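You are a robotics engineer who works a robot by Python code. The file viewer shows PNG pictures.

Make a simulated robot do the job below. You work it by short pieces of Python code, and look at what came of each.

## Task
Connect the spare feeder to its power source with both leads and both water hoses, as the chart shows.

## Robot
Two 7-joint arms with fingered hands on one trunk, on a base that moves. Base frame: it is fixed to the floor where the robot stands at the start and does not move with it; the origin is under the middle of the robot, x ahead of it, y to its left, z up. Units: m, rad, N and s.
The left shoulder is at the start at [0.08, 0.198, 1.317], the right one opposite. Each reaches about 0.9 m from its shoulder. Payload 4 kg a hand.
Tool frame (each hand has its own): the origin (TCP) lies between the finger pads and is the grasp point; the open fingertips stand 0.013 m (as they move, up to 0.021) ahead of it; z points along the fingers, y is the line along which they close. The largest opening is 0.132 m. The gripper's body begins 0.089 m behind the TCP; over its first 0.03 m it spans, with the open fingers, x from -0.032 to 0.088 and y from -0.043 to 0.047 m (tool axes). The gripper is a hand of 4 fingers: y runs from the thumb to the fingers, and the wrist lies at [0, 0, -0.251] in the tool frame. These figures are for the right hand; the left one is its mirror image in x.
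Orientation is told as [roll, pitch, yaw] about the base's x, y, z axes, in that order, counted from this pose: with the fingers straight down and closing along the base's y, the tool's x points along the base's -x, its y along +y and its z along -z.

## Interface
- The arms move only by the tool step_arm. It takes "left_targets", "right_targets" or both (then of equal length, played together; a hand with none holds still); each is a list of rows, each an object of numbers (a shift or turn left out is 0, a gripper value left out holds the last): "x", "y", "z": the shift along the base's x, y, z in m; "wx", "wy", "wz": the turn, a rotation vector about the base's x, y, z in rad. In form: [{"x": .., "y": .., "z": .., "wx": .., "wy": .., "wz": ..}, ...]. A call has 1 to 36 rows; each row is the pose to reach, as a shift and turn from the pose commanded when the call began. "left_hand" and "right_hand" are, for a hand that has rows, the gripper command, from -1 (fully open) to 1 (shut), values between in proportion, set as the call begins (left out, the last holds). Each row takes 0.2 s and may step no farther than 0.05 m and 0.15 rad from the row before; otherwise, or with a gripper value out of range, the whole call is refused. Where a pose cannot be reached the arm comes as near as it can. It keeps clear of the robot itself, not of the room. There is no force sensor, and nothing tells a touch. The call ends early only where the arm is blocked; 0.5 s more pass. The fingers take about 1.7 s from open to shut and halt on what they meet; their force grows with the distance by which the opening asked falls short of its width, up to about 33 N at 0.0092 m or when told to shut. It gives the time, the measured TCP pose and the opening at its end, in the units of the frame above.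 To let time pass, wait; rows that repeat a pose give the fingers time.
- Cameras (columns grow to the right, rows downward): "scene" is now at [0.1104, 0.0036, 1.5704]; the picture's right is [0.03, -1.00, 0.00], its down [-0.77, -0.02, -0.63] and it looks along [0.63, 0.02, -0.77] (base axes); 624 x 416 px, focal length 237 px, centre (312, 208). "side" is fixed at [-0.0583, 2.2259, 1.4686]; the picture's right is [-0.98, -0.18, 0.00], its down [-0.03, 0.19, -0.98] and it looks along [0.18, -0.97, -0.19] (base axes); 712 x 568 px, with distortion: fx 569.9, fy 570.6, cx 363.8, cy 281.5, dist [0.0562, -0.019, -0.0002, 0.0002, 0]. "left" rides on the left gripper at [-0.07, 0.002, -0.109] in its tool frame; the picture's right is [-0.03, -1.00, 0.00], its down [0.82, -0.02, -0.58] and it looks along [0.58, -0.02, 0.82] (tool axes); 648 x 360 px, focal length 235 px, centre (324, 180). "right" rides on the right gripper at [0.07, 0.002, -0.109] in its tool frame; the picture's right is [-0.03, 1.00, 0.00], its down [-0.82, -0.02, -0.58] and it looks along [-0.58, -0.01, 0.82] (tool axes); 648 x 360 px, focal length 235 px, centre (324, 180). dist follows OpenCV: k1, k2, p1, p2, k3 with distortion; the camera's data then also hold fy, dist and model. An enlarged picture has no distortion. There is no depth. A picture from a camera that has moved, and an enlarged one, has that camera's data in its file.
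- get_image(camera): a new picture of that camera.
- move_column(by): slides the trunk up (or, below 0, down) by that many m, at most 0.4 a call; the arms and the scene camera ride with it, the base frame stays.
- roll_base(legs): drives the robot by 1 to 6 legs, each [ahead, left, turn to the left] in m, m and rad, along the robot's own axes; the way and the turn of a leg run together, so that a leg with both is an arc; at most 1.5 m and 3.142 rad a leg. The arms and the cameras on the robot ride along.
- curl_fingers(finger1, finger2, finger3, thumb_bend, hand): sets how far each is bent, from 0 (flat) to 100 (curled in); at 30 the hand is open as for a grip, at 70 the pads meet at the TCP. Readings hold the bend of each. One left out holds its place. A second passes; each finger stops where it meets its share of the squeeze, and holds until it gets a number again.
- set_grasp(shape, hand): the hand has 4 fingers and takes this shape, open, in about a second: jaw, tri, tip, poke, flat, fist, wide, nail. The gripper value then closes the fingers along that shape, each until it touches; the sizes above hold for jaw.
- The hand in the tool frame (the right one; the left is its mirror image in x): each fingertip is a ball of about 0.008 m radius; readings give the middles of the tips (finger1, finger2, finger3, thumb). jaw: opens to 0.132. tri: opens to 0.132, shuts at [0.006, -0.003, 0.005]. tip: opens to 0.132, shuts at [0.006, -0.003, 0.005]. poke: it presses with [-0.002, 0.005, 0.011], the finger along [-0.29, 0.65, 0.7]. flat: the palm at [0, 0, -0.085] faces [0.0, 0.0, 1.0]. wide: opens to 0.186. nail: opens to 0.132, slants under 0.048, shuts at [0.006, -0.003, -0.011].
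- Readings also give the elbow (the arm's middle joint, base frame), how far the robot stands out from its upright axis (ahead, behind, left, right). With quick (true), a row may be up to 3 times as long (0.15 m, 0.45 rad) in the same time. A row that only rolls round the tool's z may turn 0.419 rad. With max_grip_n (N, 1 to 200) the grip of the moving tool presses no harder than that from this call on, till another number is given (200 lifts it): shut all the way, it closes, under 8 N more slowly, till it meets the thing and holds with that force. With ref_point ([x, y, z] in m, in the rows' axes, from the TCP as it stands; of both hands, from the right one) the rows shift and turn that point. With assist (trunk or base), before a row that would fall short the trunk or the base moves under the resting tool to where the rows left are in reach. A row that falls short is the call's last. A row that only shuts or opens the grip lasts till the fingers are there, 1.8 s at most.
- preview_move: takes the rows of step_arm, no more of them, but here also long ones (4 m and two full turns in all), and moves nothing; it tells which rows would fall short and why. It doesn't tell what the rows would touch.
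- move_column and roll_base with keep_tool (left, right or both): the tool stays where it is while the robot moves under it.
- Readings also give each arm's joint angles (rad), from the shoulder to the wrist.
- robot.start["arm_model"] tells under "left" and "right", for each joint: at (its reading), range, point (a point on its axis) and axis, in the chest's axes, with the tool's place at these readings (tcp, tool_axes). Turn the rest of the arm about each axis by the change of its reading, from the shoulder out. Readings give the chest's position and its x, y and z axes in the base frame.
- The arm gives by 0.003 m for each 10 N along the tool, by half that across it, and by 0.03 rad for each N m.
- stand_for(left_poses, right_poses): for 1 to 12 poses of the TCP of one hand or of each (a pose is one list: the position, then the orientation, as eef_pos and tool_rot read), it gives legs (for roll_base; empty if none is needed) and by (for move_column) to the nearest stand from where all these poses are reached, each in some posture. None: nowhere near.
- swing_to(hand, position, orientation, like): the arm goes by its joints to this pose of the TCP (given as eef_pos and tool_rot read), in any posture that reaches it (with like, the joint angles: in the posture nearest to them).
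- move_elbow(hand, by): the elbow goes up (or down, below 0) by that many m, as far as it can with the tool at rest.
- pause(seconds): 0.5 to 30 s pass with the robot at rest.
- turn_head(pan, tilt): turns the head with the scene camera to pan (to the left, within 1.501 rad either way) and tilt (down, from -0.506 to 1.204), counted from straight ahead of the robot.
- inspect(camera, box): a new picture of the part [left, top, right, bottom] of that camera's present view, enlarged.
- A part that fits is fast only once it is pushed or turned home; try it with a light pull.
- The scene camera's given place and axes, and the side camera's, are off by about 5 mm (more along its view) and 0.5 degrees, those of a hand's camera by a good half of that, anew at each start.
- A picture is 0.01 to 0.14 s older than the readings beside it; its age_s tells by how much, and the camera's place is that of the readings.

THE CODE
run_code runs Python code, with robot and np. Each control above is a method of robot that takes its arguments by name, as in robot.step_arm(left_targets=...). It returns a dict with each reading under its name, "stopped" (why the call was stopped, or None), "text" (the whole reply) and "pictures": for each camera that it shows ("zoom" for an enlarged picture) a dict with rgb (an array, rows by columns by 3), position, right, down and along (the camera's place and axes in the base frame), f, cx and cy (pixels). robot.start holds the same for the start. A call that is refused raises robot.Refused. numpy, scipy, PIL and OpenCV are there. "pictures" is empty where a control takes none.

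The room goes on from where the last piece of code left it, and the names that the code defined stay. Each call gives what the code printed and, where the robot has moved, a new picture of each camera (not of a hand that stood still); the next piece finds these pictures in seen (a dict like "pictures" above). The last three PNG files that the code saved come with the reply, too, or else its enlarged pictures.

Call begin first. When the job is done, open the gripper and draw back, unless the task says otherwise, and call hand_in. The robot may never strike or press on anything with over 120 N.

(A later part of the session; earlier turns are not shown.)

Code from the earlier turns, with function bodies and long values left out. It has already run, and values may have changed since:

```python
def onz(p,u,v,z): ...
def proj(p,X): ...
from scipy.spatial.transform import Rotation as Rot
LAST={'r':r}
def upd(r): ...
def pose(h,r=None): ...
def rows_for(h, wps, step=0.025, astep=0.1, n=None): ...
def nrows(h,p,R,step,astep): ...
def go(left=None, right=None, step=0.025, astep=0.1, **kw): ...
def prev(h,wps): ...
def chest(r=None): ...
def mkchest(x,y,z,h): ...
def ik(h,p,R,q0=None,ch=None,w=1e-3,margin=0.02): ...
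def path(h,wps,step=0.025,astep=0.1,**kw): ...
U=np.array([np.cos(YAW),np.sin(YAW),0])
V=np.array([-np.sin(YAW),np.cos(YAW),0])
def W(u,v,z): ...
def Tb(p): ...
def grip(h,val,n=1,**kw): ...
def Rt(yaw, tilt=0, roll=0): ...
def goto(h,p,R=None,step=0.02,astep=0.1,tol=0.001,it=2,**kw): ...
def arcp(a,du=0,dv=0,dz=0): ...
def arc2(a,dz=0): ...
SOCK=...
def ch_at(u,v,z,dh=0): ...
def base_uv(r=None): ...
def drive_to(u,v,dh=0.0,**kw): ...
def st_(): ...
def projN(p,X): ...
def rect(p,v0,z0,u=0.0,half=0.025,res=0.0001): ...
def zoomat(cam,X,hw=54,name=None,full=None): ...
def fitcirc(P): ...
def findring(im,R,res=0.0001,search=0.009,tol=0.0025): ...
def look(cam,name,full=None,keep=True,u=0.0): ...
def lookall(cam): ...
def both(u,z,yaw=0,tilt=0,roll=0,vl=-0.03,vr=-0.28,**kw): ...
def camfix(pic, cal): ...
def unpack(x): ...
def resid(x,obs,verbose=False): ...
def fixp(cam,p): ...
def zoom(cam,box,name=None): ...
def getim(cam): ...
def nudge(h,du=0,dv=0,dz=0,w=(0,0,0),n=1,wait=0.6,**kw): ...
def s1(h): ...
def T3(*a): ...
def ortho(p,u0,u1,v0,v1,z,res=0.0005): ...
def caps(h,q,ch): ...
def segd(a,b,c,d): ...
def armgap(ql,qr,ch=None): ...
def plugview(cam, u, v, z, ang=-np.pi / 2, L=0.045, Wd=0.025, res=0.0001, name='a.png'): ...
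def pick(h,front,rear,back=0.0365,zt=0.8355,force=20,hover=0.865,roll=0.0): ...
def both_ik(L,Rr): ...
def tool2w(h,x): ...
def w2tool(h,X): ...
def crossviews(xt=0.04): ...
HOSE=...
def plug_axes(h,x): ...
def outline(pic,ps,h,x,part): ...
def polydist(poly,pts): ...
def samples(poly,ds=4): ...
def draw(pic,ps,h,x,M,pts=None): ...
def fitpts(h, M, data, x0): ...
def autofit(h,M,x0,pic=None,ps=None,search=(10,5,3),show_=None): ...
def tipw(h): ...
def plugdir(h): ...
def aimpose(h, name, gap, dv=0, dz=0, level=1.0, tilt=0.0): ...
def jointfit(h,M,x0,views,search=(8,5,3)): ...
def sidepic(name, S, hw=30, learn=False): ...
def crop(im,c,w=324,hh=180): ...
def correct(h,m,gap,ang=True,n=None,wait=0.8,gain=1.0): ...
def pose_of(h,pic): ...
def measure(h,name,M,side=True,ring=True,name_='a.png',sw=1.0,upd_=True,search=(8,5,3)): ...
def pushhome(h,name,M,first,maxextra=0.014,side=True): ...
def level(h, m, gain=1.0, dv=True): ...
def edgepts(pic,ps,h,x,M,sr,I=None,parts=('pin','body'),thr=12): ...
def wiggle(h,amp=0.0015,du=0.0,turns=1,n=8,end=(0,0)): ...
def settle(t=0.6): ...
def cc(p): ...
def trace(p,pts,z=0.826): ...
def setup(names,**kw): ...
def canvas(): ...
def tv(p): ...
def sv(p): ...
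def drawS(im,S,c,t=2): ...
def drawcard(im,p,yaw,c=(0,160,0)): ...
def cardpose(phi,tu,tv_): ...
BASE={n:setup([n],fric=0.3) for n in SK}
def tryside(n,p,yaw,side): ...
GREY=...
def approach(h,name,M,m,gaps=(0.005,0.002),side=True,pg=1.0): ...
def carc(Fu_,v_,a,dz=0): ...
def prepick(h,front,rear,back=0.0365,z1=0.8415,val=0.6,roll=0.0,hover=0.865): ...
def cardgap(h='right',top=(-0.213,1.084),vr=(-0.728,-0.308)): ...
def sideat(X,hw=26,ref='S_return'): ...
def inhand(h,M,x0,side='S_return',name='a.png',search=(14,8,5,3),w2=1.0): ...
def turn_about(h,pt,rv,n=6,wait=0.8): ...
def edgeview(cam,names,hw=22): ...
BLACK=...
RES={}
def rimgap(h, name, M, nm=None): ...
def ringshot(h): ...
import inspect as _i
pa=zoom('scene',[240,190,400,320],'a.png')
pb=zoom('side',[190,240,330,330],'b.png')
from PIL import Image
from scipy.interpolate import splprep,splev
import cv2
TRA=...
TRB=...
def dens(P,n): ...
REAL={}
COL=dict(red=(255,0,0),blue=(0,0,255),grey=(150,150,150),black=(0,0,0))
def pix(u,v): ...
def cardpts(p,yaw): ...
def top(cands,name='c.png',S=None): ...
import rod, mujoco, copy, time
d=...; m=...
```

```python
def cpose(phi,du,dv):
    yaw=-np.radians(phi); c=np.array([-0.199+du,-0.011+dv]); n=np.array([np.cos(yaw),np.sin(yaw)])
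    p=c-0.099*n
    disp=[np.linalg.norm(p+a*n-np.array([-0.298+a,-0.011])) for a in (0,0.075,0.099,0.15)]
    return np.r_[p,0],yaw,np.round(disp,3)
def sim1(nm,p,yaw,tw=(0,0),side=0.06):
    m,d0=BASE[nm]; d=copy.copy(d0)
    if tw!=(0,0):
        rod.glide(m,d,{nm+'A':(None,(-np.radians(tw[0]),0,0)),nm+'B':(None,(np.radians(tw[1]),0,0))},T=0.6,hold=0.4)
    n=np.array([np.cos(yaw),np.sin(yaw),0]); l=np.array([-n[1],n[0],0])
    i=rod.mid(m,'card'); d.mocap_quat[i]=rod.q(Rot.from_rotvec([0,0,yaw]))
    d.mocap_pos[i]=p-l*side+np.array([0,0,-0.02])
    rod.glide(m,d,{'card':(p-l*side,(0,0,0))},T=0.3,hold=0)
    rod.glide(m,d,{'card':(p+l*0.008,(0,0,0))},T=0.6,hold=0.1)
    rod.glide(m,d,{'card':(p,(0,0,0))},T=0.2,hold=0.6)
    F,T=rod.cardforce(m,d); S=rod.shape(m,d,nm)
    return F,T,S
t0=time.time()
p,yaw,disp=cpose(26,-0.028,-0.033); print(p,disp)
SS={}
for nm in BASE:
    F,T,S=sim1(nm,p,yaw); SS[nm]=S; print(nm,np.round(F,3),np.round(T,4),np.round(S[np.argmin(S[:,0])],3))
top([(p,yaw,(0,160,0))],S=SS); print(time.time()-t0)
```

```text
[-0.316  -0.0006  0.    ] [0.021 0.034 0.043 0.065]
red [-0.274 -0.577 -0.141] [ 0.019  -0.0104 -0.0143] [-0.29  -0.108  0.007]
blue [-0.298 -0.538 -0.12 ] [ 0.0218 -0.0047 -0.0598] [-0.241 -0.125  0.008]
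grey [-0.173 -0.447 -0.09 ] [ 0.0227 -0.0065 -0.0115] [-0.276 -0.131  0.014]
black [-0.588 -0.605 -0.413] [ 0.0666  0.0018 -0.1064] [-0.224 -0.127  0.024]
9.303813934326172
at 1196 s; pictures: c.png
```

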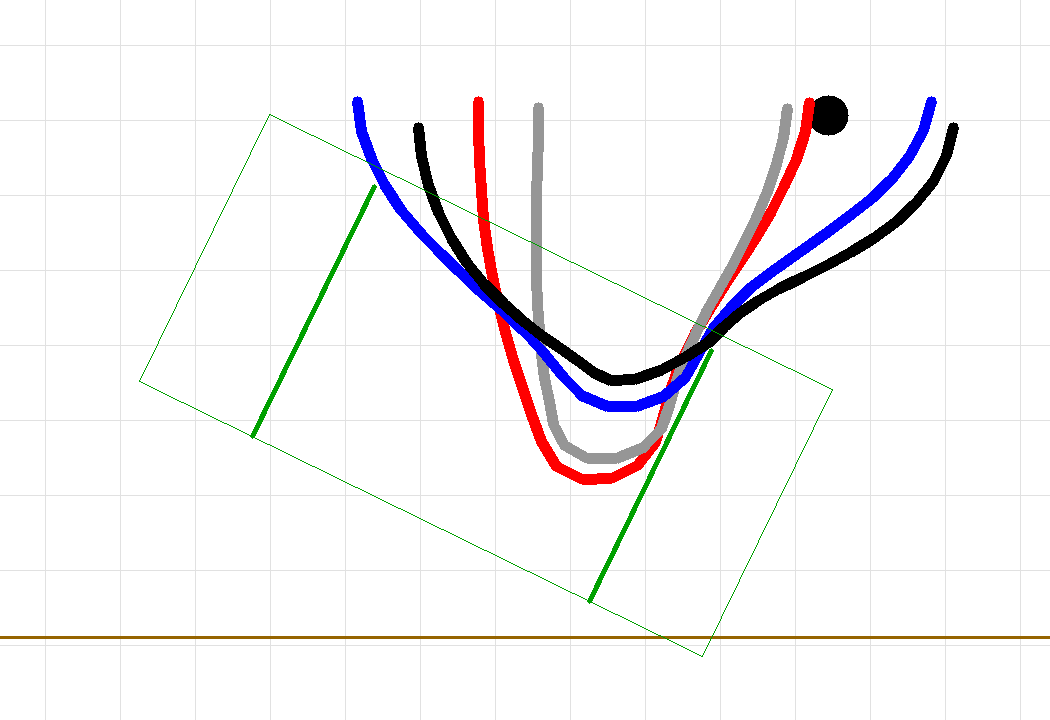

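```python
import os; print(os.cpu_count())
def free1(nm,tw):
    m,d0=BASE[nm]; d=copy.copy(d0)
    rod.glide(m,d,{nm+'A':(None,(-np.radians(tw[0]),0,0)),nm+'B':(None,(np.radians(tw[1]),0,0))},T=0.8,hold=0.7)
    return rod.shape(m,d,nm),d
def pen(S,p,yaw,r=0.006):
    n=np.array([np.cos(yaw),np.sin(yaw),0]); l=np.array([-n[1],n[0],0])
    P=np.array([np.interp(np.linspace(0,30,181),np.arange(31),S[:,k]) for k in range(3)]).T-p
    a=P@n;b=P@l;z=P[:,2]
    rear=0.186-z*(0.064/0.21)
    # how far the loop must go back (to clear the gusset's rear edge) or left (to lie in the bay)
    need=np.minimum(rear+r-a,-0.125+0.002+r-b); need[z>0.21]=-1
    bd=(z/np.tan(np.pi/3)+r/0.866-a)*0.866; bd[z>0.27]=-1
    return need.max(),bd.max()
t0=time.time()
for nm in ['black','blue','grey','red']:
    for tw in [(0,0),(-90,-90),(-180,-180),(-270,-270),(90,90),(180,180),(0,180),(0,-180),(180,0),(-180,0),(180,-180),(-180,180)]:
        S,_=free1(nm,tw); k=np.argmin(S[:,0])
        print(nm,tw,'far',np.round(S[k],3),'mid',np.round(S[15],3),'need',np.round(pen(S,p,yaw),3))
print(time.time()-t0)
```

```text
2
black (0, 0) far [-0.261 -0.177  0.051] mid [-0.261 -0.177  0.051] need [ 0.035 -0.071]
black (-90, -90) far [-0.273 -0.177  0.128] mid [-0.273 -0.177  0.128] need [ 0.031 -0.027]
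black (-180, -180) far [-0.227 -0.177  0.203] mid [-0.227 -0.177  0.203] need [-0.019 -0.025]
black (-270, -270) far [-0.222 -0.177  0.005] mid [-0.222 -0.177  0.005] need [ 0.017 -0.094]
black (90, 90) far [-0.222 -0.177  0.005] mid [-0.222 -0.177  0.005] need [ 0.017 -0.094]
black (180, 180) far [-0.194 -0.178  0.005] mid [-0.194 -0.178  0.005] need [-0.003 -0.084]
black (0, 180) far [-0.222 -0.142  0.028] mid [-0.209 -0.169  0.005] need [-0.006 -0.089]
black (0, -180) far [-0.264 -0.156  0.132] mid [-0.262 -0.17   0.145] need [ 0.015 -0.027]
black (180, 0) far [-0.222 -0.213  0.028] mid [-0.209 -0.186  0.005] need [ 0.014 -0.102]
black (-180, 0) far [-0.264 -0.199  0.132] mid [-0.262 -0.185  0.145] need [ 0.019 -0.032]
black (180, -180) far [-0.239 -0.177  0.086] mid [-0.238 -0.178  0.067] need [ 0.008 -0.077]
black (-180, 180) far [-0.239 -0.178  0.086] mid [-0.238 -0.177  0.067] need [ 0.009 -0.077]
blue (0, 0) far [-0.242 -0.149  0.004] mid [-0.242 -0.149  0.004] need [ 0.014 -0.101]
blue (-90, -90) far [-0.243 -0.149  0.065] mid [-0.243 -0.149  0.065] need [ 0.012 -0.071]
blue (-180, -180) far [-0.172 -0.149  0.137] mid [-0.172 -0.149  0.137] need [-0.045 -0.089]
blue (-270, -270) far [-0.154 -0.041  0.045] mid [-0.094 -0.149  0.004] need [-0.067 -0.105]
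blue (90, 90) far [-0.237 -0.15   0.004] mid [-0.237 -0.15   0.004] need [ 0.012 -0.103]
blue (180, 180) far [-0.218 -0.15   0.004] mid [-0.218 -0.15   0.004] need [ 0.005 -0.099]
blue (0, 180) far [-0.236 -0.13   0.021] mid [-0.233 -0.145  0.011] need [-0.005 -0.088]
blue (0, -180) far [-0.234 -0.128  0.069] mid [-0.23  -0.143  0.081] need [-0.014 -0.072]
blue (180, 0) far [-0.236 -0.169  0.021] mid [-0.233 -0.154  0.011] need [ 0.013 -0.11 ]
blue (-180, 0) far [-0.234 -0.171  0.069] mid [-0.23  -0.156  0.081] need [ 0.011 -0.079]
blue (180, -180) far [-0.222 -0.149  0.029] mid [-0.222 -0.149  0.029] need [-0.021 -0.103]
blue (-180, 180) far [-0.222 -0.15   0.029] mid [-0.222 -0.15   0.029] need [-0.021 -0.102]
grey (0, 0) far [-0.285 -0.162  0.023] mid [-0.285 -0.162  0.023] need [ 0.037 -0.063]
grey (-90, -90) far [-0.295 -0.162  0.044] mid [-0.295 -0.162  0.044] need [ 0.041 -0.044]
grey (-180, -180) far [-0.301 -0.162  0.064] mid [-0.301 -0.162  0.064] need [ 0.043 -0.03 ]
grey (-270, -270) far [-0.299 -0.162  0.074] mid [-0.299 -0.162  0.074] need [ 0.042 -0.028]
grey (90, 90) far [-0.274 -0.162  0.004] mid [-0.274 -0.162  0.004] need [ 0.032 -0.08 ]
grey (180, 180) far [-0.273 -0.162  0.004] mid [-0.273 -0.162  0.004] need [ 0.031 -0.082]
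grey (0, 180) far [-0.278 -0.138  0.031] mid [-0.271 -0.145  0.014] need [-0.007 -0.052]
grey (0, -180) far [-0.295 -0.158  0.062] mid [-0.295 -0.158  0.062] need [ 0.02  -0.033]
grey (180, 0) far [-0.278 -0.186  0.031] mid [-0.271 -0.179  0.014] need [ 0.037 -0.076]
grey (-180, 0) far [-0.295 -0.166  0.062] mid [-0.295 -0.166  0.062] need [ 0.027 -0.032]
grey (180, -180) far [-0.272 -0.164  0.035] mid [-0.272 -0.164  0.035] need [ 0.025 -0.067]
grey (-180, 180) far [-0.272 -0.16   0.035] mid [-0.272 -0.16   0.035] need [ 0.024 -0.069]
red (0, 0) far [-0.293 -0.149  0.004] mid [-0.293 -0.149  0.004] need [ 0.029 -0.063]
red (-90, -90) far [-0.292 -0.15   0.004] mid [-0.292 -0.15   0.004] need [ 0.029 -0.063]
red (-180, -180) far [-0.293 -0.149  0.028] mid [-0.293 -0.149  0.028] need [ 0.029 -0.05 ]
red (-270, -270) far [-0.28  -0.15   0.054] mid [-0.28  -0.15   0.054] need [ 0.026 -0.049]
red (90, 90) far [-0.292 -0.15   0.004] mid [-0.292 -0.15   0.004] need [ 0.029 -0.063]
red (180, 180) far [-0.29  -0.15   0.004] mid [-0.29  -0.15   0.004] need [ 0.028 -0.065]
red (0, 180) far [-0.29  -0.143  0.024] mid [-0.29  -0.143  0.024] need [ 0.005 -0.043]
red (0, -180) far [-0.289 -0.14   0.033] mid [-0.289 -0.14   0.033] need [ 0.001 -0.051]
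red (180, 0) far [-0.29  -0.156  0.024] mid [-0.29  -0.156  0.024] need [ 0.026 -0.059]
red (-180, 0) far [-0.289 -0.159  0.033] mid [-0.289 -0.159  0.033] need [ 0.024 -0.053]
red (180, -180) far [-0.267 -0.148  0.005] mid [-0.267 -0.148  0.005] need [ 0.008 -0.082]
red (-180, 180) far [-0.267 -0.151  0.005] mid [-0.267 -0.151  0.005] need [ 0.01  -0.086]
75.43022775650024
at 1196 s; pictures: none, as the robot has not moved
```

```python
print(type(Rt(0)), Rt(0) if not hasattr(Rt(0),'as_matrix') else Rt(0).as_matrix())
print(pose('right'))
print(SOCK)
print(U,V)
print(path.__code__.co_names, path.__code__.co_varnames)
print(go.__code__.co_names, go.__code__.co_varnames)
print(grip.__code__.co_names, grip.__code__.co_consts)
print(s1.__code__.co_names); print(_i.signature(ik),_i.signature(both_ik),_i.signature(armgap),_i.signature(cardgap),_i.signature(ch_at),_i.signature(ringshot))
s1('right'); s1('left')
```

```text
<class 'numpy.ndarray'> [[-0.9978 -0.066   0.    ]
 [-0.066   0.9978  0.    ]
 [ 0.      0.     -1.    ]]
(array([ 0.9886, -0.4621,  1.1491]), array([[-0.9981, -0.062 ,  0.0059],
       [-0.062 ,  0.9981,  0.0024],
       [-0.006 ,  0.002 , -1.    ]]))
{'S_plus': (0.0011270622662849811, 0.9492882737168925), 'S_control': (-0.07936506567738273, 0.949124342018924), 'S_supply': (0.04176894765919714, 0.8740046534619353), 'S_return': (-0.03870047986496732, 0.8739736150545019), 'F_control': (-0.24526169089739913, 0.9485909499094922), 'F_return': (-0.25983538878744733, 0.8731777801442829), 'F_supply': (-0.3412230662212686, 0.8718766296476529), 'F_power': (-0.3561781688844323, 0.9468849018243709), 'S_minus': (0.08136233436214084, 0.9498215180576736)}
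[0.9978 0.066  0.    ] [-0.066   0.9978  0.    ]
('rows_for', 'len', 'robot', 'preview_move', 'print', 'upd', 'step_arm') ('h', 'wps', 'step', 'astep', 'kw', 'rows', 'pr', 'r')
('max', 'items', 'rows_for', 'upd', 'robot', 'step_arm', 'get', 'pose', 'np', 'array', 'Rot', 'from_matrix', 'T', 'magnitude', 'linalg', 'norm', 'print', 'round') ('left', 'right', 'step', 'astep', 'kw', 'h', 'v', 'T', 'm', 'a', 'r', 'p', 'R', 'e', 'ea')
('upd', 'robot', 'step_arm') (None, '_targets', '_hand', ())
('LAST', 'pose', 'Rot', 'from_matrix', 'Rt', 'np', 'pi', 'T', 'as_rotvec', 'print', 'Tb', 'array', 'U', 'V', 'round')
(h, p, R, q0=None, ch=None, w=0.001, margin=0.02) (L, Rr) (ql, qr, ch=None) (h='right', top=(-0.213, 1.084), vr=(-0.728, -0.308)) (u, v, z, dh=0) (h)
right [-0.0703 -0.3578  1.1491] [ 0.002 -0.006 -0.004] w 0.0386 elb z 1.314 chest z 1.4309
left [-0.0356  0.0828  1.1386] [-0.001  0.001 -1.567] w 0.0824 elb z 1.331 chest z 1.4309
at 1196 s; pictures: none, as the robot has not moved
```

```python
def Rl(th,yaw=0): return Rot.from_rotvec(U*np.radians(th)).as_matrix()@Rt(yaw)
def axp(name,uT,th,up=0.003,dv=0,dz=0):
    v,z=SOCK[name]; t=np.radians(th)
    return W(uT,v+dv-up*np.sin(t),z+dz+up*np.cos(t))
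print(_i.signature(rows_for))
wps=[(axp('F_power',-0.07,-40,0.16),Rl(-40)),(axp('F_power',-0.041,-40,0.07),Rl(-40)),(axp('F_power',-0.041,-40),Rl(-40))]+[(axp('F_power',-0.041,t),Rl(t)) for t in (-20,0,20,40,55)]
q=np.array(LAST['right_joint angles']) if 'right_joint angles' in LAST else None
for p_,R_ in wps:
    o=ik('right',p_,R_,q0=q); print(np.round(Tb(p_),3),[np.round(x,3) for x in o]); q=o[0]
```

```text
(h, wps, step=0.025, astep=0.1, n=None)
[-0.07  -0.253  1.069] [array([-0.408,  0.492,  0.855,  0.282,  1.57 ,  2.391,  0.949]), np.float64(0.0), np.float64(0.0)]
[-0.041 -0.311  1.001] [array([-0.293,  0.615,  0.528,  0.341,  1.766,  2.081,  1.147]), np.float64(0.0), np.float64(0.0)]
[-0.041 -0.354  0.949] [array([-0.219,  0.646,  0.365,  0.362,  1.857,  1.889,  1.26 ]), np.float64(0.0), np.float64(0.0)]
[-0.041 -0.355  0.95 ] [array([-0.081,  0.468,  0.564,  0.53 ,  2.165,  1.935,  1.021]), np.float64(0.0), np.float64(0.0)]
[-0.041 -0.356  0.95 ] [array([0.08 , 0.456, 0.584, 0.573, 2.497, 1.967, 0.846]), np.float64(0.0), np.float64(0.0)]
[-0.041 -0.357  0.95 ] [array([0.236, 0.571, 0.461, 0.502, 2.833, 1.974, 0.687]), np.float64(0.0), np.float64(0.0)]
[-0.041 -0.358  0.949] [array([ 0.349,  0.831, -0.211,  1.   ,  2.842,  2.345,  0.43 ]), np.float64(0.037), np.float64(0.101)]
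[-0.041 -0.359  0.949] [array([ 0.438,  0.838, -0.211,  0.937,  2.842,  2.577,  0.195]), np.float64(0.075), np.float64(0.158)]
at 1196 s; pictures: none, as the robot has not moved
```

```python
grip('right',0.3)
path('right',[(axp('F_power',-0.075,-20,0.19),Rl(-20)),(axp('F_power',-0.07,-43,0.14),Rl(-43)),(axp('F_power',-0.041,-43,0.07),Rl(-43))])
settle(0.5); s1('right')
path('right',[(axp('F_power',-0.041,-43,0.025),Rl(-43))],step=0.015); settle(0.5); s1('right')
zoom('scene',[300,170,420,270],'a.png')
```

```text
right [-0.0426 -0.3111  1.0003] [-0.749  0.009  0.   ] w 0.046 elb z 1.249 chest z 1.4234
right [-0.0404 -0.3408  0.9651] [-0.75  -0.004 -0.003] w 0.046 elb z 1.236 chest z 1.4234
at 1203 s; pictures: scene, right, side, a.png
```

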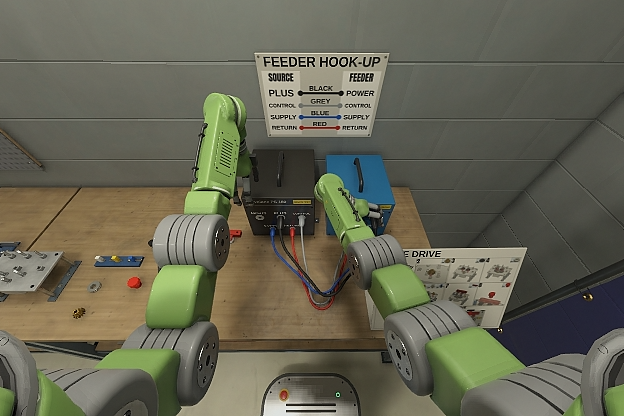

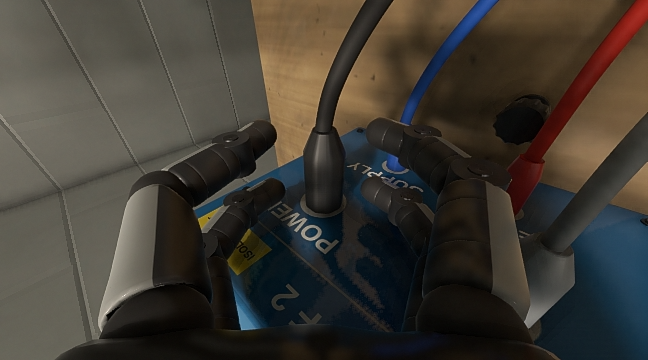

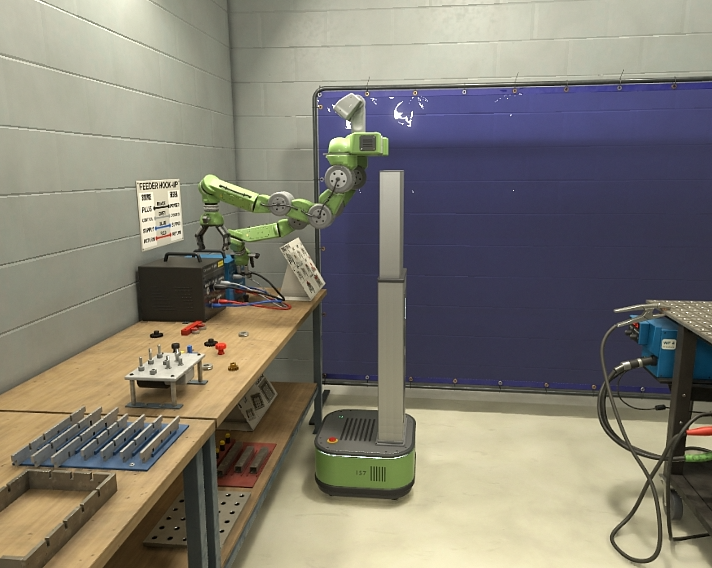

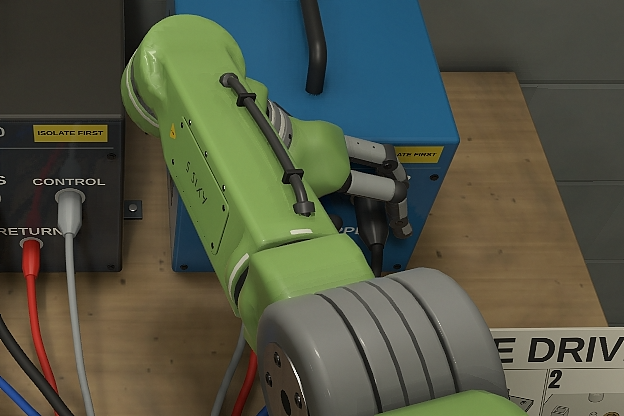

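```python
path('right',[(axp('F_power',-0.041,-43),Rl(-43))],step=0.008); settle(0.5)
grip('right',1.0,max_grip_n=16); s1('right')
p0=zoom('right',[220,80,440,260],'a.png')
path('right',[(axp('F_power',-0.041,t),Rl(t)) for t in np.linspace(-43,20,14)[1:]]); settle(0.5); s1('right')
p1=zoom('right',[220,80,440,260],'b.png')
grip('right',0.3); settle(0.5); s1('right')
```

```text
right [-0.041  -0.3543  0.9478] [-0.751 -0.     0.001] w 0.0092 elb z 1.232 chest z 1.4237
right [-0.0424 -0.354   0.9485] [0.347 0.003 0.002] w 0.0078 elb z 1.222 chest z 1.4237
right [-0.0413 -0.3567  0.9488] [0.347 0.002 0.003] w 0.0476 elb z 1.222 chest z 1.4237
at 1213 s; pictures: scene, right, side, a.png, b.png
```

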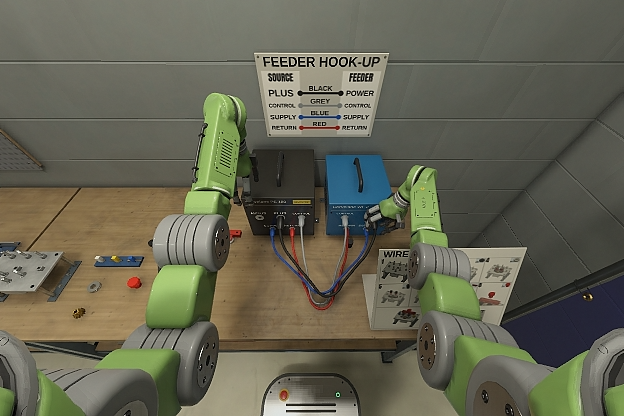

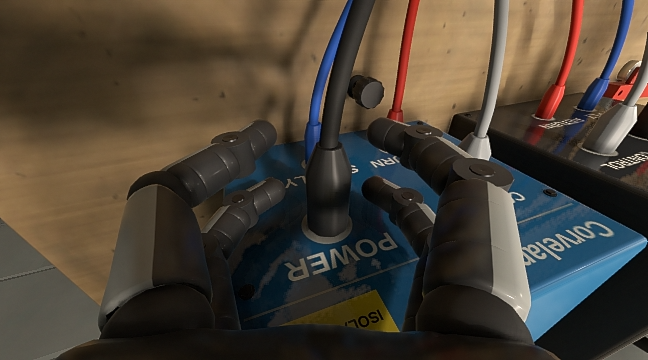

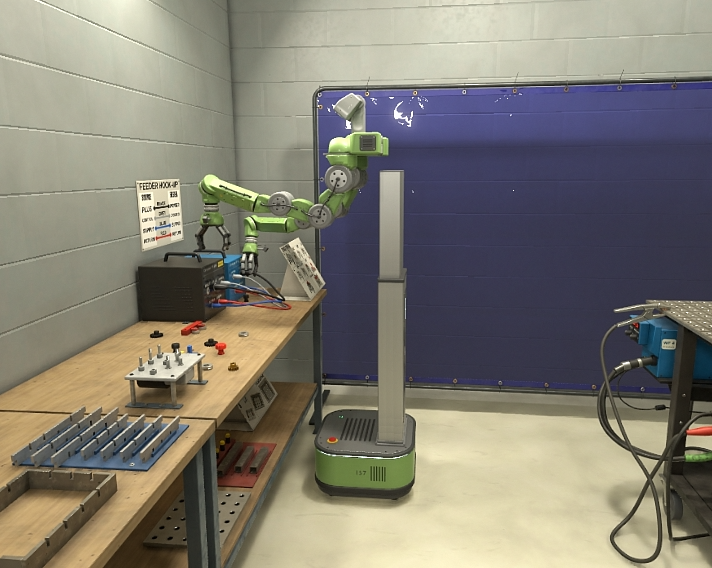

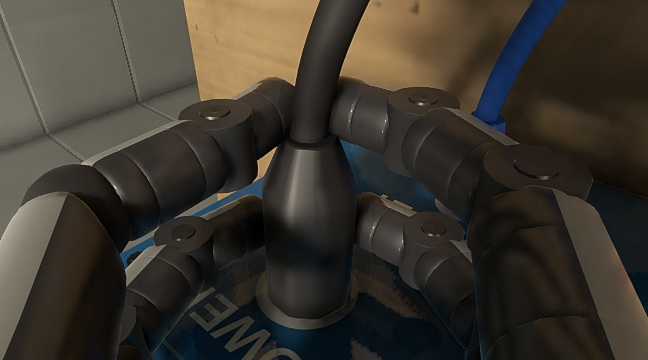

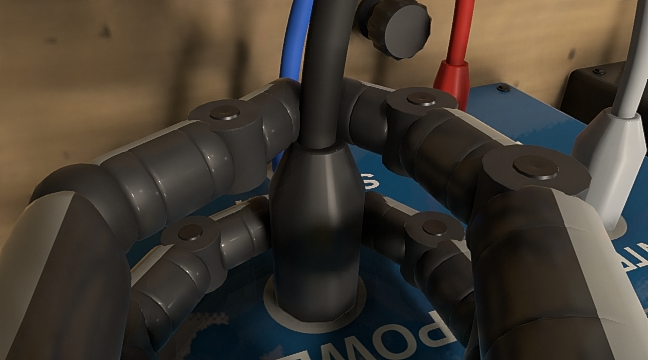

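```python
def loops():
    global pa,pb
    c=proj(getim('scene'),W(-0.17,-0.15,0.87))
    pa=zoom('scene',[c[0]-80,c[1]-58,c[0]+80,c[1]+58],'a.png')
    pb=zoom('side',[190,240,330,330],'b.png')
pa=zoom('scene',[240,190,400,320],'a.png')
pb=zoom('side',[190,240,330,330],'b.png')
```

```text
at 1213 s; pictures: a.png, b.png
```

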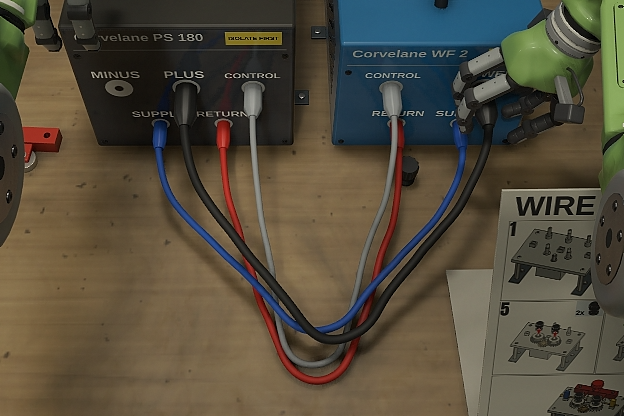

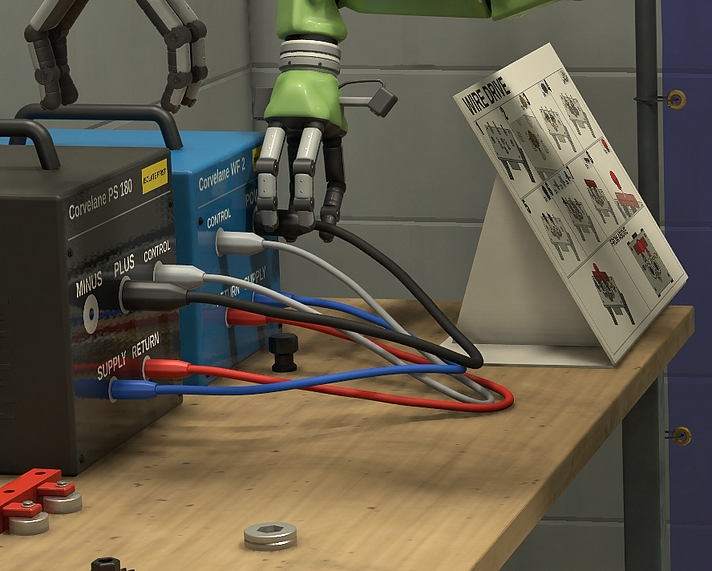

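```python
def stroke(h,name,uT,t0,t1,dv=0,dz=0,N=16,yaw=0,openv=0.3,cur=None,look=True):
    f=lambda t:(axp(name,uT,t,dv=dv,dz=dz),Rl(t,yaw))
    cur=t1 if cur is None else cur
    if abs(cur-t0)>0.5: path(h,[f(t) for t in np.linspace(cur,t0,int(abs(cur-t0)/7)+2)[1:]],astep=0.14)
    settle(0.4); grip(h,1.0,max_grip_n=N); s1(h)
    path(h,[f(t) for t in np.linspace(t0,t1,int(abs(t1-t0)/5)+2)[1:]]); settle(0.5); s1(h)
    A=robot.inspect(camera='side',box=[190,240,330,330])['pictures']['zoom']['rgb']
    grip(h,openv); settle(0.8); s1(h)
    B=robot.inspect(camera='side',box=[190,240,330,330])['pictures']['zoom']['rgb']
    if look: Image.fromarray(np.hstack([A[170:440,100:560],B[170:440,100:560]])).resize((1380,405),Image.LANCZOS).save('c.png')
stroke('right','F_power',-0.041,-43,20,dv=0.002)
pa=zoom('scene',[240,190,400,320],'a.png')
```

```text
right [-0.0401 -0.3527  0.95  ] [-0.75   0.001 -0.006] w 0.0107 elb z 1.236 chest z 1.4271
right [-0.0432 -0.3542  0.9492] [ 0.347 -0.005  0.002] w 0.0108 elb z 1.220 chest z 1.4278
right [-0.0431 -0.3542  0.949 ] [ 0.348 -0.007  0.002] w 0.0464 elb z 1.220 chest z 1.4273
at 1225 s; pictures: scene, side, c.png, a.png
```

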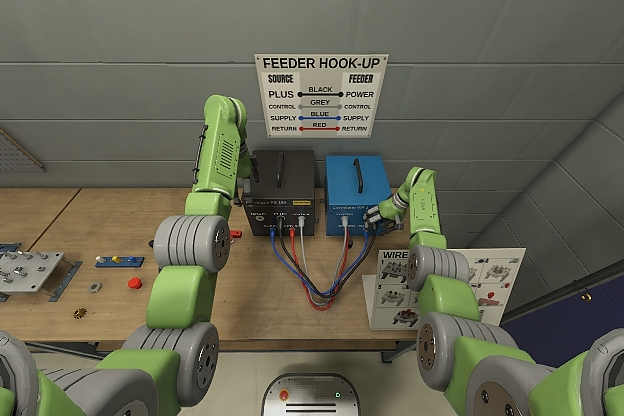

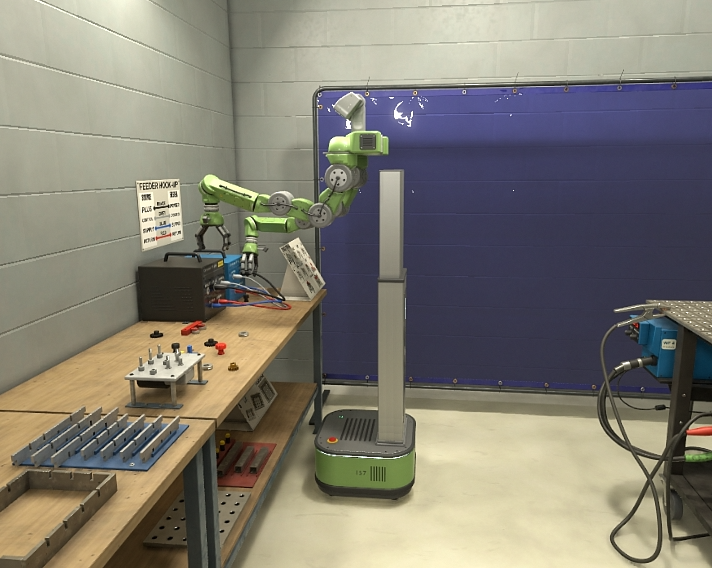

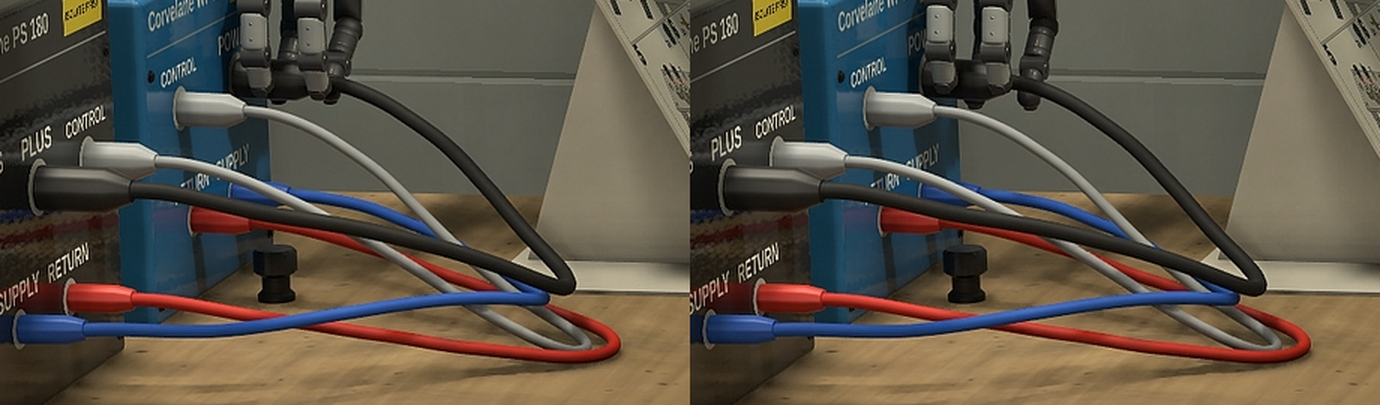

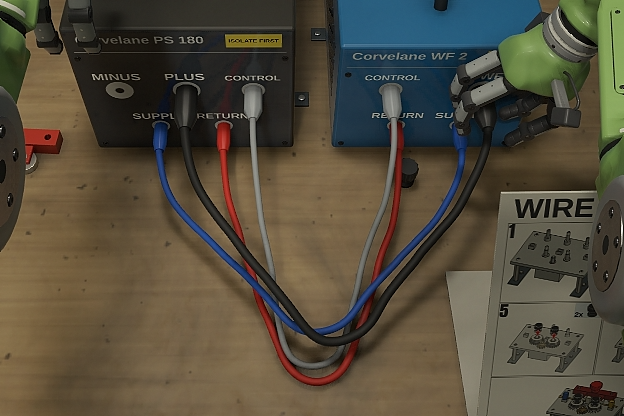

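```python
src=open('rod.py').read().replace('N=30; Lc=0.59','N=24; Lc=0.61')
open('rod2.py','w').write(src)
import importlib, rod2; importlib.reload(rod2)
ENDS=dict(red=((-0.038,-0.039,0.054),(-0.038,-0.26,0.054)),grey=((-0.042,-0.079,0.129),(-0.042,-0.245,0.129)),blue=((-0.038,0.042,0.054),(-0.038,-0.341,0.054)),black=((-0.055,0.001,0.129),(-0.055,-0.356,0.129)))
def mk(fric=0.8):
    cab=[(n,0.0045 if n!='black' else 0.0065,0.0045,0.06 if n!='black' else 0.085,0.0045 if n!='black' else 0.0055,np.array([ENDS[n][0][0],(ENDS[n][0][1]+ENDS[n][1][1])/2+0.035,ENDS[n][0][2]])) for n in ENDS]
    m,d=rod2.build(cab,fric=fric,caff=3)
    caps=[i for i in range(m.ngeom) if m.geom_contype[i]==2]
    m.geom_conaffinity[caps]=1; m.body_conaffinity[m.geom_bodyid[caps]]=1
    for n,f in dict(blue=0.5,black=0.55,grey=-0.1).items(): d.xfrc_applied[m.body(n+'12').id,2]=f
    rod2.glide(m,d,{n+e:(np.array(ENDS[n][k]),(0,0,0)) for n in ENDS for k,e in enumerate('AB')},T=0.6,hold=0.6)
    m.geom_conaffinity[caps]=3; m.body_conaffinity[m.geom_bodyid[caps]]=3
    for n in ['grey','blue','black']:
        f=d.xfrc_applied[m.body(n+'12').id,2]
        for a in np.linspace(1,0,20): d.xfrc_applied[m.body(n+'12').id,2]=f*a; mujoco.mj_step(m,d,15)
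    mujoco.mj_step(m,d,400)
    return m,d
def shp(m,d): return {n:rod2.shape(m,d,n) for n in ENDS}
def rep(m,d):
    for n,S in shp(m,d).items():
        k=np.argmin(S[:,0]); print('  ',n,'far',np.round(S[k]+[0,0,0.819],3),'q1',np.round(S[6]+[0,0,0.819],3),'q3',np.round(S[18]+[0,0,0.819],3))
def tw(m,d,T=0.8,hold=0.4,**k):
    tg={}
    for n,(a,b) in k.items():
        if a: tg[n+'A']=(None,(-np.radians(a),0,0))
        if b: tg[n+'B']=(None,(np.radians(b),0,0))
    rod2.glide(m,d,tg,T=T,hold=hold)
t0=time.time(); M,D0=mk(); rep(M,D0); print(time.time()-t0)
d=copy.copy(D0)
for i in range(3):
    tw(M,d,T=0.4,hold=0.3,black=(0,63)); print('black',63*(i+1)); rep(M,d)
print(time.time()-t0)
```

```text
red far [-0.304 -0.148  0.826] q1 [-0.182 -0.079  0.849] q3 [-0.182 -0.217  0.852]
   grey far [-0.288 -0.164  0.823] q1 [-0.181 -0.108  0.895] q3 [-0.176 -0.22   0.884]
   blue far [-0.262 -0.151  0.864] q1 [-0.16  -0.045  0.865] q3 [-0.163 -0.259  0.874]
   black far [-0.274 -0.177  0.869] q1 [-0.178 -0.077  0.914] q3 [-0.178 -0.278  0.914]
8.657741785049438
black 63
   red far [-0.304 -0.148  0.826] q1 [-0.182 -0.079  0.849] q3 [-0.182 -0.217  0.852]
   grey far [-0.288 -0.164  0.823] q1 [-0.18  -0.107  0.895] q3 [-0.176 -0.22   0.883]
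   blue far [-0.262 -0.15   0.864] q1 [-0.16  -0.044  0.865] q3 [-0.163 -0.259  0.873]
   black far [-0.27  -0.176  0.863] q1 [-0.179 -0.077  0.919] q3 [-0.175 -0.275  0.912]
black 126
   red far [-0.304 -0.148  0.826] q1 [-0.183 -0.078  0.849] q3 [-0.182 -0.216  0.852]
   grey far [-0.288 -0.163  0.823] q1 [-0.181 -0.107  0.895] q3 [-0.176 -0.219  0.884]
   blue far [-0.261 -0.15   0.865] q1 [-0.16  -0.043  0.864] q3 [-0.163 -0.259  0.872]
   black far [-0.268 -0.153  0.876] q1 [-0.18  -0.078  0.923] q3 [-0.172 -0.271  0.914]
black 189
   red far [-0.304 -0.147  0.826] q1 [-0.183 -0.078  0.849] q3 [-0.181 -0.215  0.852]
   grey far [-0.288 -0.163  0.823] q1 [-0.181 -0.107  0.895] q3 [-0.175 -0.216  0.884]
   blue far [-0.261 -0.149  0.867] q1 [-0.161 -0.041  0.863] q3 [-0.162 -0.258  0.872]
   black far [-0.268 -0.154  0.881] q1 [-0.18  -0.079  0.927] q3 [-0.171 -0.269  0.918]
17.68570852279663
at 1225 s; pictures: none, as the robot has not moved
```

```python
src=open('rod2.py').read()
src=src.replace('<body name="card" mocap="true" pos="-2 0 0">','<body name="hand" mocap="true" pos="-2 0 0"/><body name="card" pos="-2 0 0"><freejoint name="cj"/><inertial pos="0.085 0 0.08" mass="0.085" diaginertia="0.002 0.0008 0.0016"/>')
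src=src.replace('<equality>{e}','<equality><weld name="hold" body1="hand" body2="card" solref="0.01 1"/>{e}')
src=src.replace('<geom name="table" type="plane" size="1 1 1"/>','<geom name="table" type="plane" size="1 1 1" contype="4" conaffinity="6" friction="0.6"/>')
for g in ['name="board"','name="plate"','name="gR"','name="gL"']: src=src.replace(g,g+' friction="0.6"')
open('rod2.py','w').write(src); importlib.reload(rod2)
M,D0=mk(); rep(M,D0)
CG=[M.geom(n).id for n in ['board','plate','gR','gL']]; CB=M.body('card').id
def solid(on):
    i=M.geom('plate').id; M.geom_conaffinity[i]=5 if on else 1; M.body_conaffinity[CB]=5 if on else 1
def cstate(d):
    p=d.xpos[CB]; R=d.xmat[CB].reshape(3,3); yaw=np.degrees(np.arctan2(R[1,0],R[0,0]))
    ds=[np.linalg.norm(p+R@np.array(x)-(np.array([-0.298,-0.011,0])+x)) for x in [(0,0,0),(0.075,0,0.13),(0.099,0,0)]]
    return f'yaw {yaw:.1f} tilt {np.degrees(np.arccos(R[2,2])):.1f} foot-centre shift {np.round((p+R@[0.099,0,0])[:2]-[-0.199,-0.011],3)} disp {np.round(ds,3)}'
def place(d,p,yaw,side=0.07,over=0.006):
    solid(False)
    n=np.array([np.cos(yaw),np.sin(yaw),0]); l=np.array([-n[1],n[0],0]); i=rod2.mid(M,'hand'); qq=rod2.q(Rot.from_rotvec([0,0,yaw]))
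    off=-l*side-n*0.03
    a=M.joint('cj').qposadr[0]; d.qpos[a:a+3]=d.mocap_pos[i]=p+off+[0,0,-0.02]; d.qpos[a+3:a+7]=d.mocap_quat[i]=qq
    rod2.glide(M,d,{'hand':(p+off+[0,0,0.0003],(0,0,0))},T=0.2,hold=0); solid(True)
    rod2.glide(M,d,{'hand':(p+(l+n)*over*0.7+[0,0,0.0003],(0,0,0))},T=0.5,hold=0.1)
    rod2.glide(M,d,{'hand':(p+[0,0,0.0003],(0,0,0))},T=0.1,hold=0.2)
    d.eq_active[M.equality('hold').id]=0
    mujoco.mj_step(M,d,900)
p,yaw,disp=cpose(24,-0.024,-0.032)
RES={}
def trial(name,**k):
    t0=time.time(); solid(False); d=copy.copy(D0)
    if k: tw(M,d,T=0.8,hold=0.3,**k)
    place(d,p,yaw); RES[name]=d; print(name,k,cstate(d),round(time.time()-t0))
trial('none')
trial('A',black=(0,180),grey=(0,180))
trial('B',black=(-180,-180),grey=(0,180))
trial('all',black=(0,180),grey=(0,180),red=(0,180),blue=(0,180))
```

```text
Traceback (most recent call last):
  File "code232", line 6, in <module>
    open('rod2.py','w').write(src); importlib.reload(rod2)
                                    ~~~~~~~~~~~~~~~~^^^^^^
ImportError: module rod2 not in sys.modules
at 1225 s; pictures: none, as the robot has not moved
```

```python
import types
def load(src):
    mod=types.ModuleType('rod2'); exec(src,mod.__dict__); return mod
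rod2=load(open('rod2.py').read())
M,D0=mk(); rep(M,D0)
CB=M.body('card').id
def solid(on):
    i=M.geom('plate').id; M.geom_conaffinity[i]=5 if on else 1; M.body_conaffinity[CB]=5 if on else 1
def cstate(d):
    p=d.xpos[CB]; R=d.xmat[CB].reshape(3,3); yaw=np.degrees(np.arctan2(R[1,0],R[0,0]))
    ds=[np.linalg.norm(p+R@np.array(x)-(np.array([-0.298,-0.011,0])+x)) for x in [(0,0,0),(0.075,0,0.13),(0.099,0,0)]]
    return f'yaw {yaw:.1f} tilt {np.degrees(np.arccos(R[2,2])):.1f} foot-centre shift {np.round((p+R@[0.099,0,0])[:2]-[-0.199,-0.011],3)} disp {np.round(ds,3)}'
def place(d,p,yaw,side=0.07,over=0.006):
    solid(False)
    n=np.array([np.cos(yaw),np.sin(yaw),0]); l=np.array([-n[1],n[0],0]); i=rod2.mid(M,'hand'); qq=rod2.q(Rot.from_rotvec([0,0,yaw]))
    off=-l*side-n*0.03
    a=M.joint('cj').qposadr[0]; d.qpos[a:a+3]=d.mocap_pos[i]=p+off+[0,0,-0.02]; d.qpos[a+3:a+7]=d.mocap_quat[i]=qq
    rod2.glide(M,d,{'hand':(p+off+[0,0,0.0003],(0,0,0))},T=0.2,hold=0); solid(True)
    rod2.glide(M,d,{'hand':(p+(l+n)*over*0.7+[0,0,0.0003],(0,0,0))},T=0.5,hold=0.1)
    rod2.glide(M,d,{'hand':(p+[0,0,0.0003],(0,0,0))},T=0.1,hold=0.2)
    d.eq_active[M.equality('hold').id]=0
    mujoco.mj_step(M,d,900)
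p,yaw,disp=cpose(24,-0.024,-0.032)
RES={}
def trial(name,**k):
    t0=time.time(); solid(False); d=copy.copy(D0)
    if k: tw(M,d,T=0.8,hold=0.3,**k)
    place(d,p,yaw); RES[name]=d; print(name,k,cstate(d),round(time.time()-t0))
trial('none')
trial('A',black=(0,180),grey=(0,180))
trial('B',black=(-180,-180),grey=(0,180))
trial('all',black=(0,180),grey=(0,180),red=(0,180),blue=(0,180))
```

```text
red far [-0.304 -0.148  0.826] q1 [-0.182 -0.079  0.849] q3 [-0.182 -0.217  0.852]
   grey far [-0.288 -0.164  0.823] q1 [-0.181 -0.108  0.895] q3 [-0.176 -0.22   0.884]
   blue far [-0.262 -0.151  0.864] q1 [-0.16  -0.045  0.865] q3 [-0.163 -0.259  0.874]
   black far [-0.274 -0.177  0.869] q1 [-0.178 -0.077  0.914] q3 [-0.178 -0.278  0.914]
none {} yaw -28.7 tilt 0.0 foot-centre shift [-0.048 -0.067] disp [0.041 0.071 0.082] 15
A {'black': (0, 180), 'grey': (0, 180)} yaw -25.7 tilt 0.0 foot-centre shift [-0.035 -0.046] disp [0.026 0.049 0.058] 21
B {'black': (-180, -180), 'grey': (0, 180)} yaw -25.3 tilt 0.0 foot-centre shift [-0.033 -0.045] disp [0.024 0.046 0.056] 19
all {'black': (0, 180), 'grey': (0, 180), 'red': (0, 180), 'blue': (0, 180)} yaw -24.1 tilt 0.0 foot-centre shift [-0.024 -0.032] disp [0.018 0.032 0.04 ] 23
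at 1225 s; pictures: none, as the robot has not moved
```

```python
p,yaw,disp=cpose(26,-0.024,-0.034); print(disp)
trial('C',black=(-180,-180),grey=(0,180),red=(0,90))
trial('D',black=(-180,-180),grey=(0,180),red=(0,180))
trial('E',black=(0,250),grey=(0,270))
trial('F',black=(0,190),grey=(0,180),red=(0,120))
trial('G',black=(120,250),grey=(0,360))
trial('H',black=(-180,-180),grey=(0,-270),red=(0,-180))
```

```text
[0.017 0.032 0.042 0.063]
C {'black': (-180, -180), 'grey': (0, 180), 'red': (0, 90)} yaw -26.5 tilt 0.0 foot-centre shift [-0.029 -0.041] disp [0.019 0.04  0.05 ] 18
D {'black': (-180, -180), 'grey': (0, 180), 'red': (0, 180)} yaw -26.2 tilt 0.0 foot-centre shift [-0.027 -0.037] disp [0.018 0.036 0.046] 17
E {'black': (0, 250), 'grey': (0, 270)} yaw -26.5 tilt 0.0 foot-centre shift [-0.028 -0.039] disp [0.018 0.038 0.048] 20
F {'black': (0, 190), 'grey': (0, 180), 'red': (0, 120)} yaw -26.7 tilt 0.0 foot-centre shift [-0.03  -0.041] disp [0.02  0.041 0.051] 22
G {'black': (120, 250), 'grey': (0, 360)} yaw -26.8 tilt 0.0 foot-centre shift [-0.03  -0.042] disp [0.02  0.042 0.052] 21
H {'black': (-180, -180), 'grey': (0, -270), 'red': (0, -180)} yaw -27.3 tilt 0.0 foot-centre shift [-0.029 -0.043] disp [0.018 0.041 0.052] 16
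at 1225 s; pictures: none, as the robot has not moved
```

```python
for i,(b,g) in enumerate([((0,360),(0,270)),((-90,270),(-90,270)),((0,250),(90,270)),((90,360),(0,270)),((0,250),(0,360)),((-180,-180),(0,270)),((0,250),(-90,180)),((-90,250),(0,270))]):
    trial('T%d'%i,black=b,grey=g)
```

```text
T0 {'black': (0, 360), 'grey': (0, 270)} yaw -26.1 tilt 0.0 foot-centre shift [-0.025 -0.036] disp [0.017 0.034 0.044] 20
T1 {'black': (-90, 270), 'grey': (-90, 270)} yaw -26.4 tilt 0.0 foot-centre shift [-0.027 -0.037] disp [0.018 0.036 0.046] 23
T2 {'black': (0, 250), 'grey': (90, 270)} yaw -26.4 tilt 0.0 foot-centre shift [-0.028 -0.04 ] disp [0.018 0.039 0.049] 19
T3 {'black': (90, 360), 'grey': (0, 270)} yaw -26.1 tilt 0.0 foot-centre shift [-0.025 -0.036] disp [0.017 0.035 0.044] 21
T4 {'black': (0, 250), 'grey': (0, 360)} yaw -26.3 tilt 0.0 foot-centre shift [-0.026 -0.037] disp [0.017 0.036 0.045] 21
T5 {'black': (-180, -180), 'grey': (0, 270)} yaw -26.7 tilt 0.0 foot-centre shift [-0.029 -0.041] disp [0.019 0.04  0.05 ] 16
T6 {'black': (0, 250), 'grey': (-90, 180)} yaw -26.5 tilt 0.0 foot-centre shift [-0.028 -0.039] disp [0.018 0.038 0.048] 21
T7 {'black': (-90, 250), 'grey': (0, 270)} yaw -26.4 tilt 0.0 foot-centre shift [-0.028 -0.038] disp [0.018 0.037 0.047] 22
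at 1225 s; pictures: none, as the robot has not moved
```

```python
def view(d,name='c.png'):
    S=shp(M,d); R=d.xmat[CB].reshape(3,3); pc=d.xpos[CB]
    top([(pc,np.arctan2(R[1,0],R[0,0]),(0,160,0))],name='t.png',S=S)
    im=np.array(Image.open('t.png')); os.remove('t.png')
    s=np.full((360,1050,3),255,np.uint8)
    for nm in ['red','grey','blue','black']:
        cv2.polylines(s,[np.array([(int(20-x[0]*1500),int(340-x[2]*1500)) for x in S[nm]])],False,COL[nm],7)
        cv2.polylines(s,[np.array([(int(600-x[1]*1100),int(340-x[2]*1100)) for x in S[nm]])],False,COL[nm],7)
    cv2.line(s,(0,340),(1050,340),(150,100,0),1)
    Image.fromarray(np.vstack([im,s])).save(name)
view(RES['T0'],'a.png')
def setmass(mc): M.body_mass[CB]=mc; M.body_inertia[CB]=np.array([0.002,0.0008,0.0016])*mc/0.085
setmass(0.05)
for i,(b,g) in enumerate([((0,360),(0,270)),((0,360),(0,360)),((0,450),(0,360)),((0,450),(0,450))]):
    trial('L%d'%i,black=b,grey=g)
setmass(0.085)
view(RES['L1'],'b.png');view(RES['L3'],'c.png')
```

```text
L0 {'black': (0, 360), 'grey': (0, 270)} yaw -26.2 tilt 0.0 foot-centre shift [-0.027 -0.038] disp [0.018 0.037 0.047] 22
L1 {'black': (0, 360), 'grey': (0, 360)} yaw -26.1 tilt 0.0 foot-centre shift [-0.026 -0.036] disp [0.017 0.035 0.045] 23
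L2 {'black': (0, 450), 'grey': (0, 360)} yaw -26.3 tilt 0.0 foot-centre shift [-0.027 -0.038] disp [0.018 0.036 0.046] 24
L3 {'black': (0, 450), 'grey': (0, 450)} yaw -26.4 tilt 0.0 foot-centre shift [-0.027 -0.038] disp [0.018 0.037 0.047] 28
at 1225 s; pictures: a.png, b.png, c.png
```

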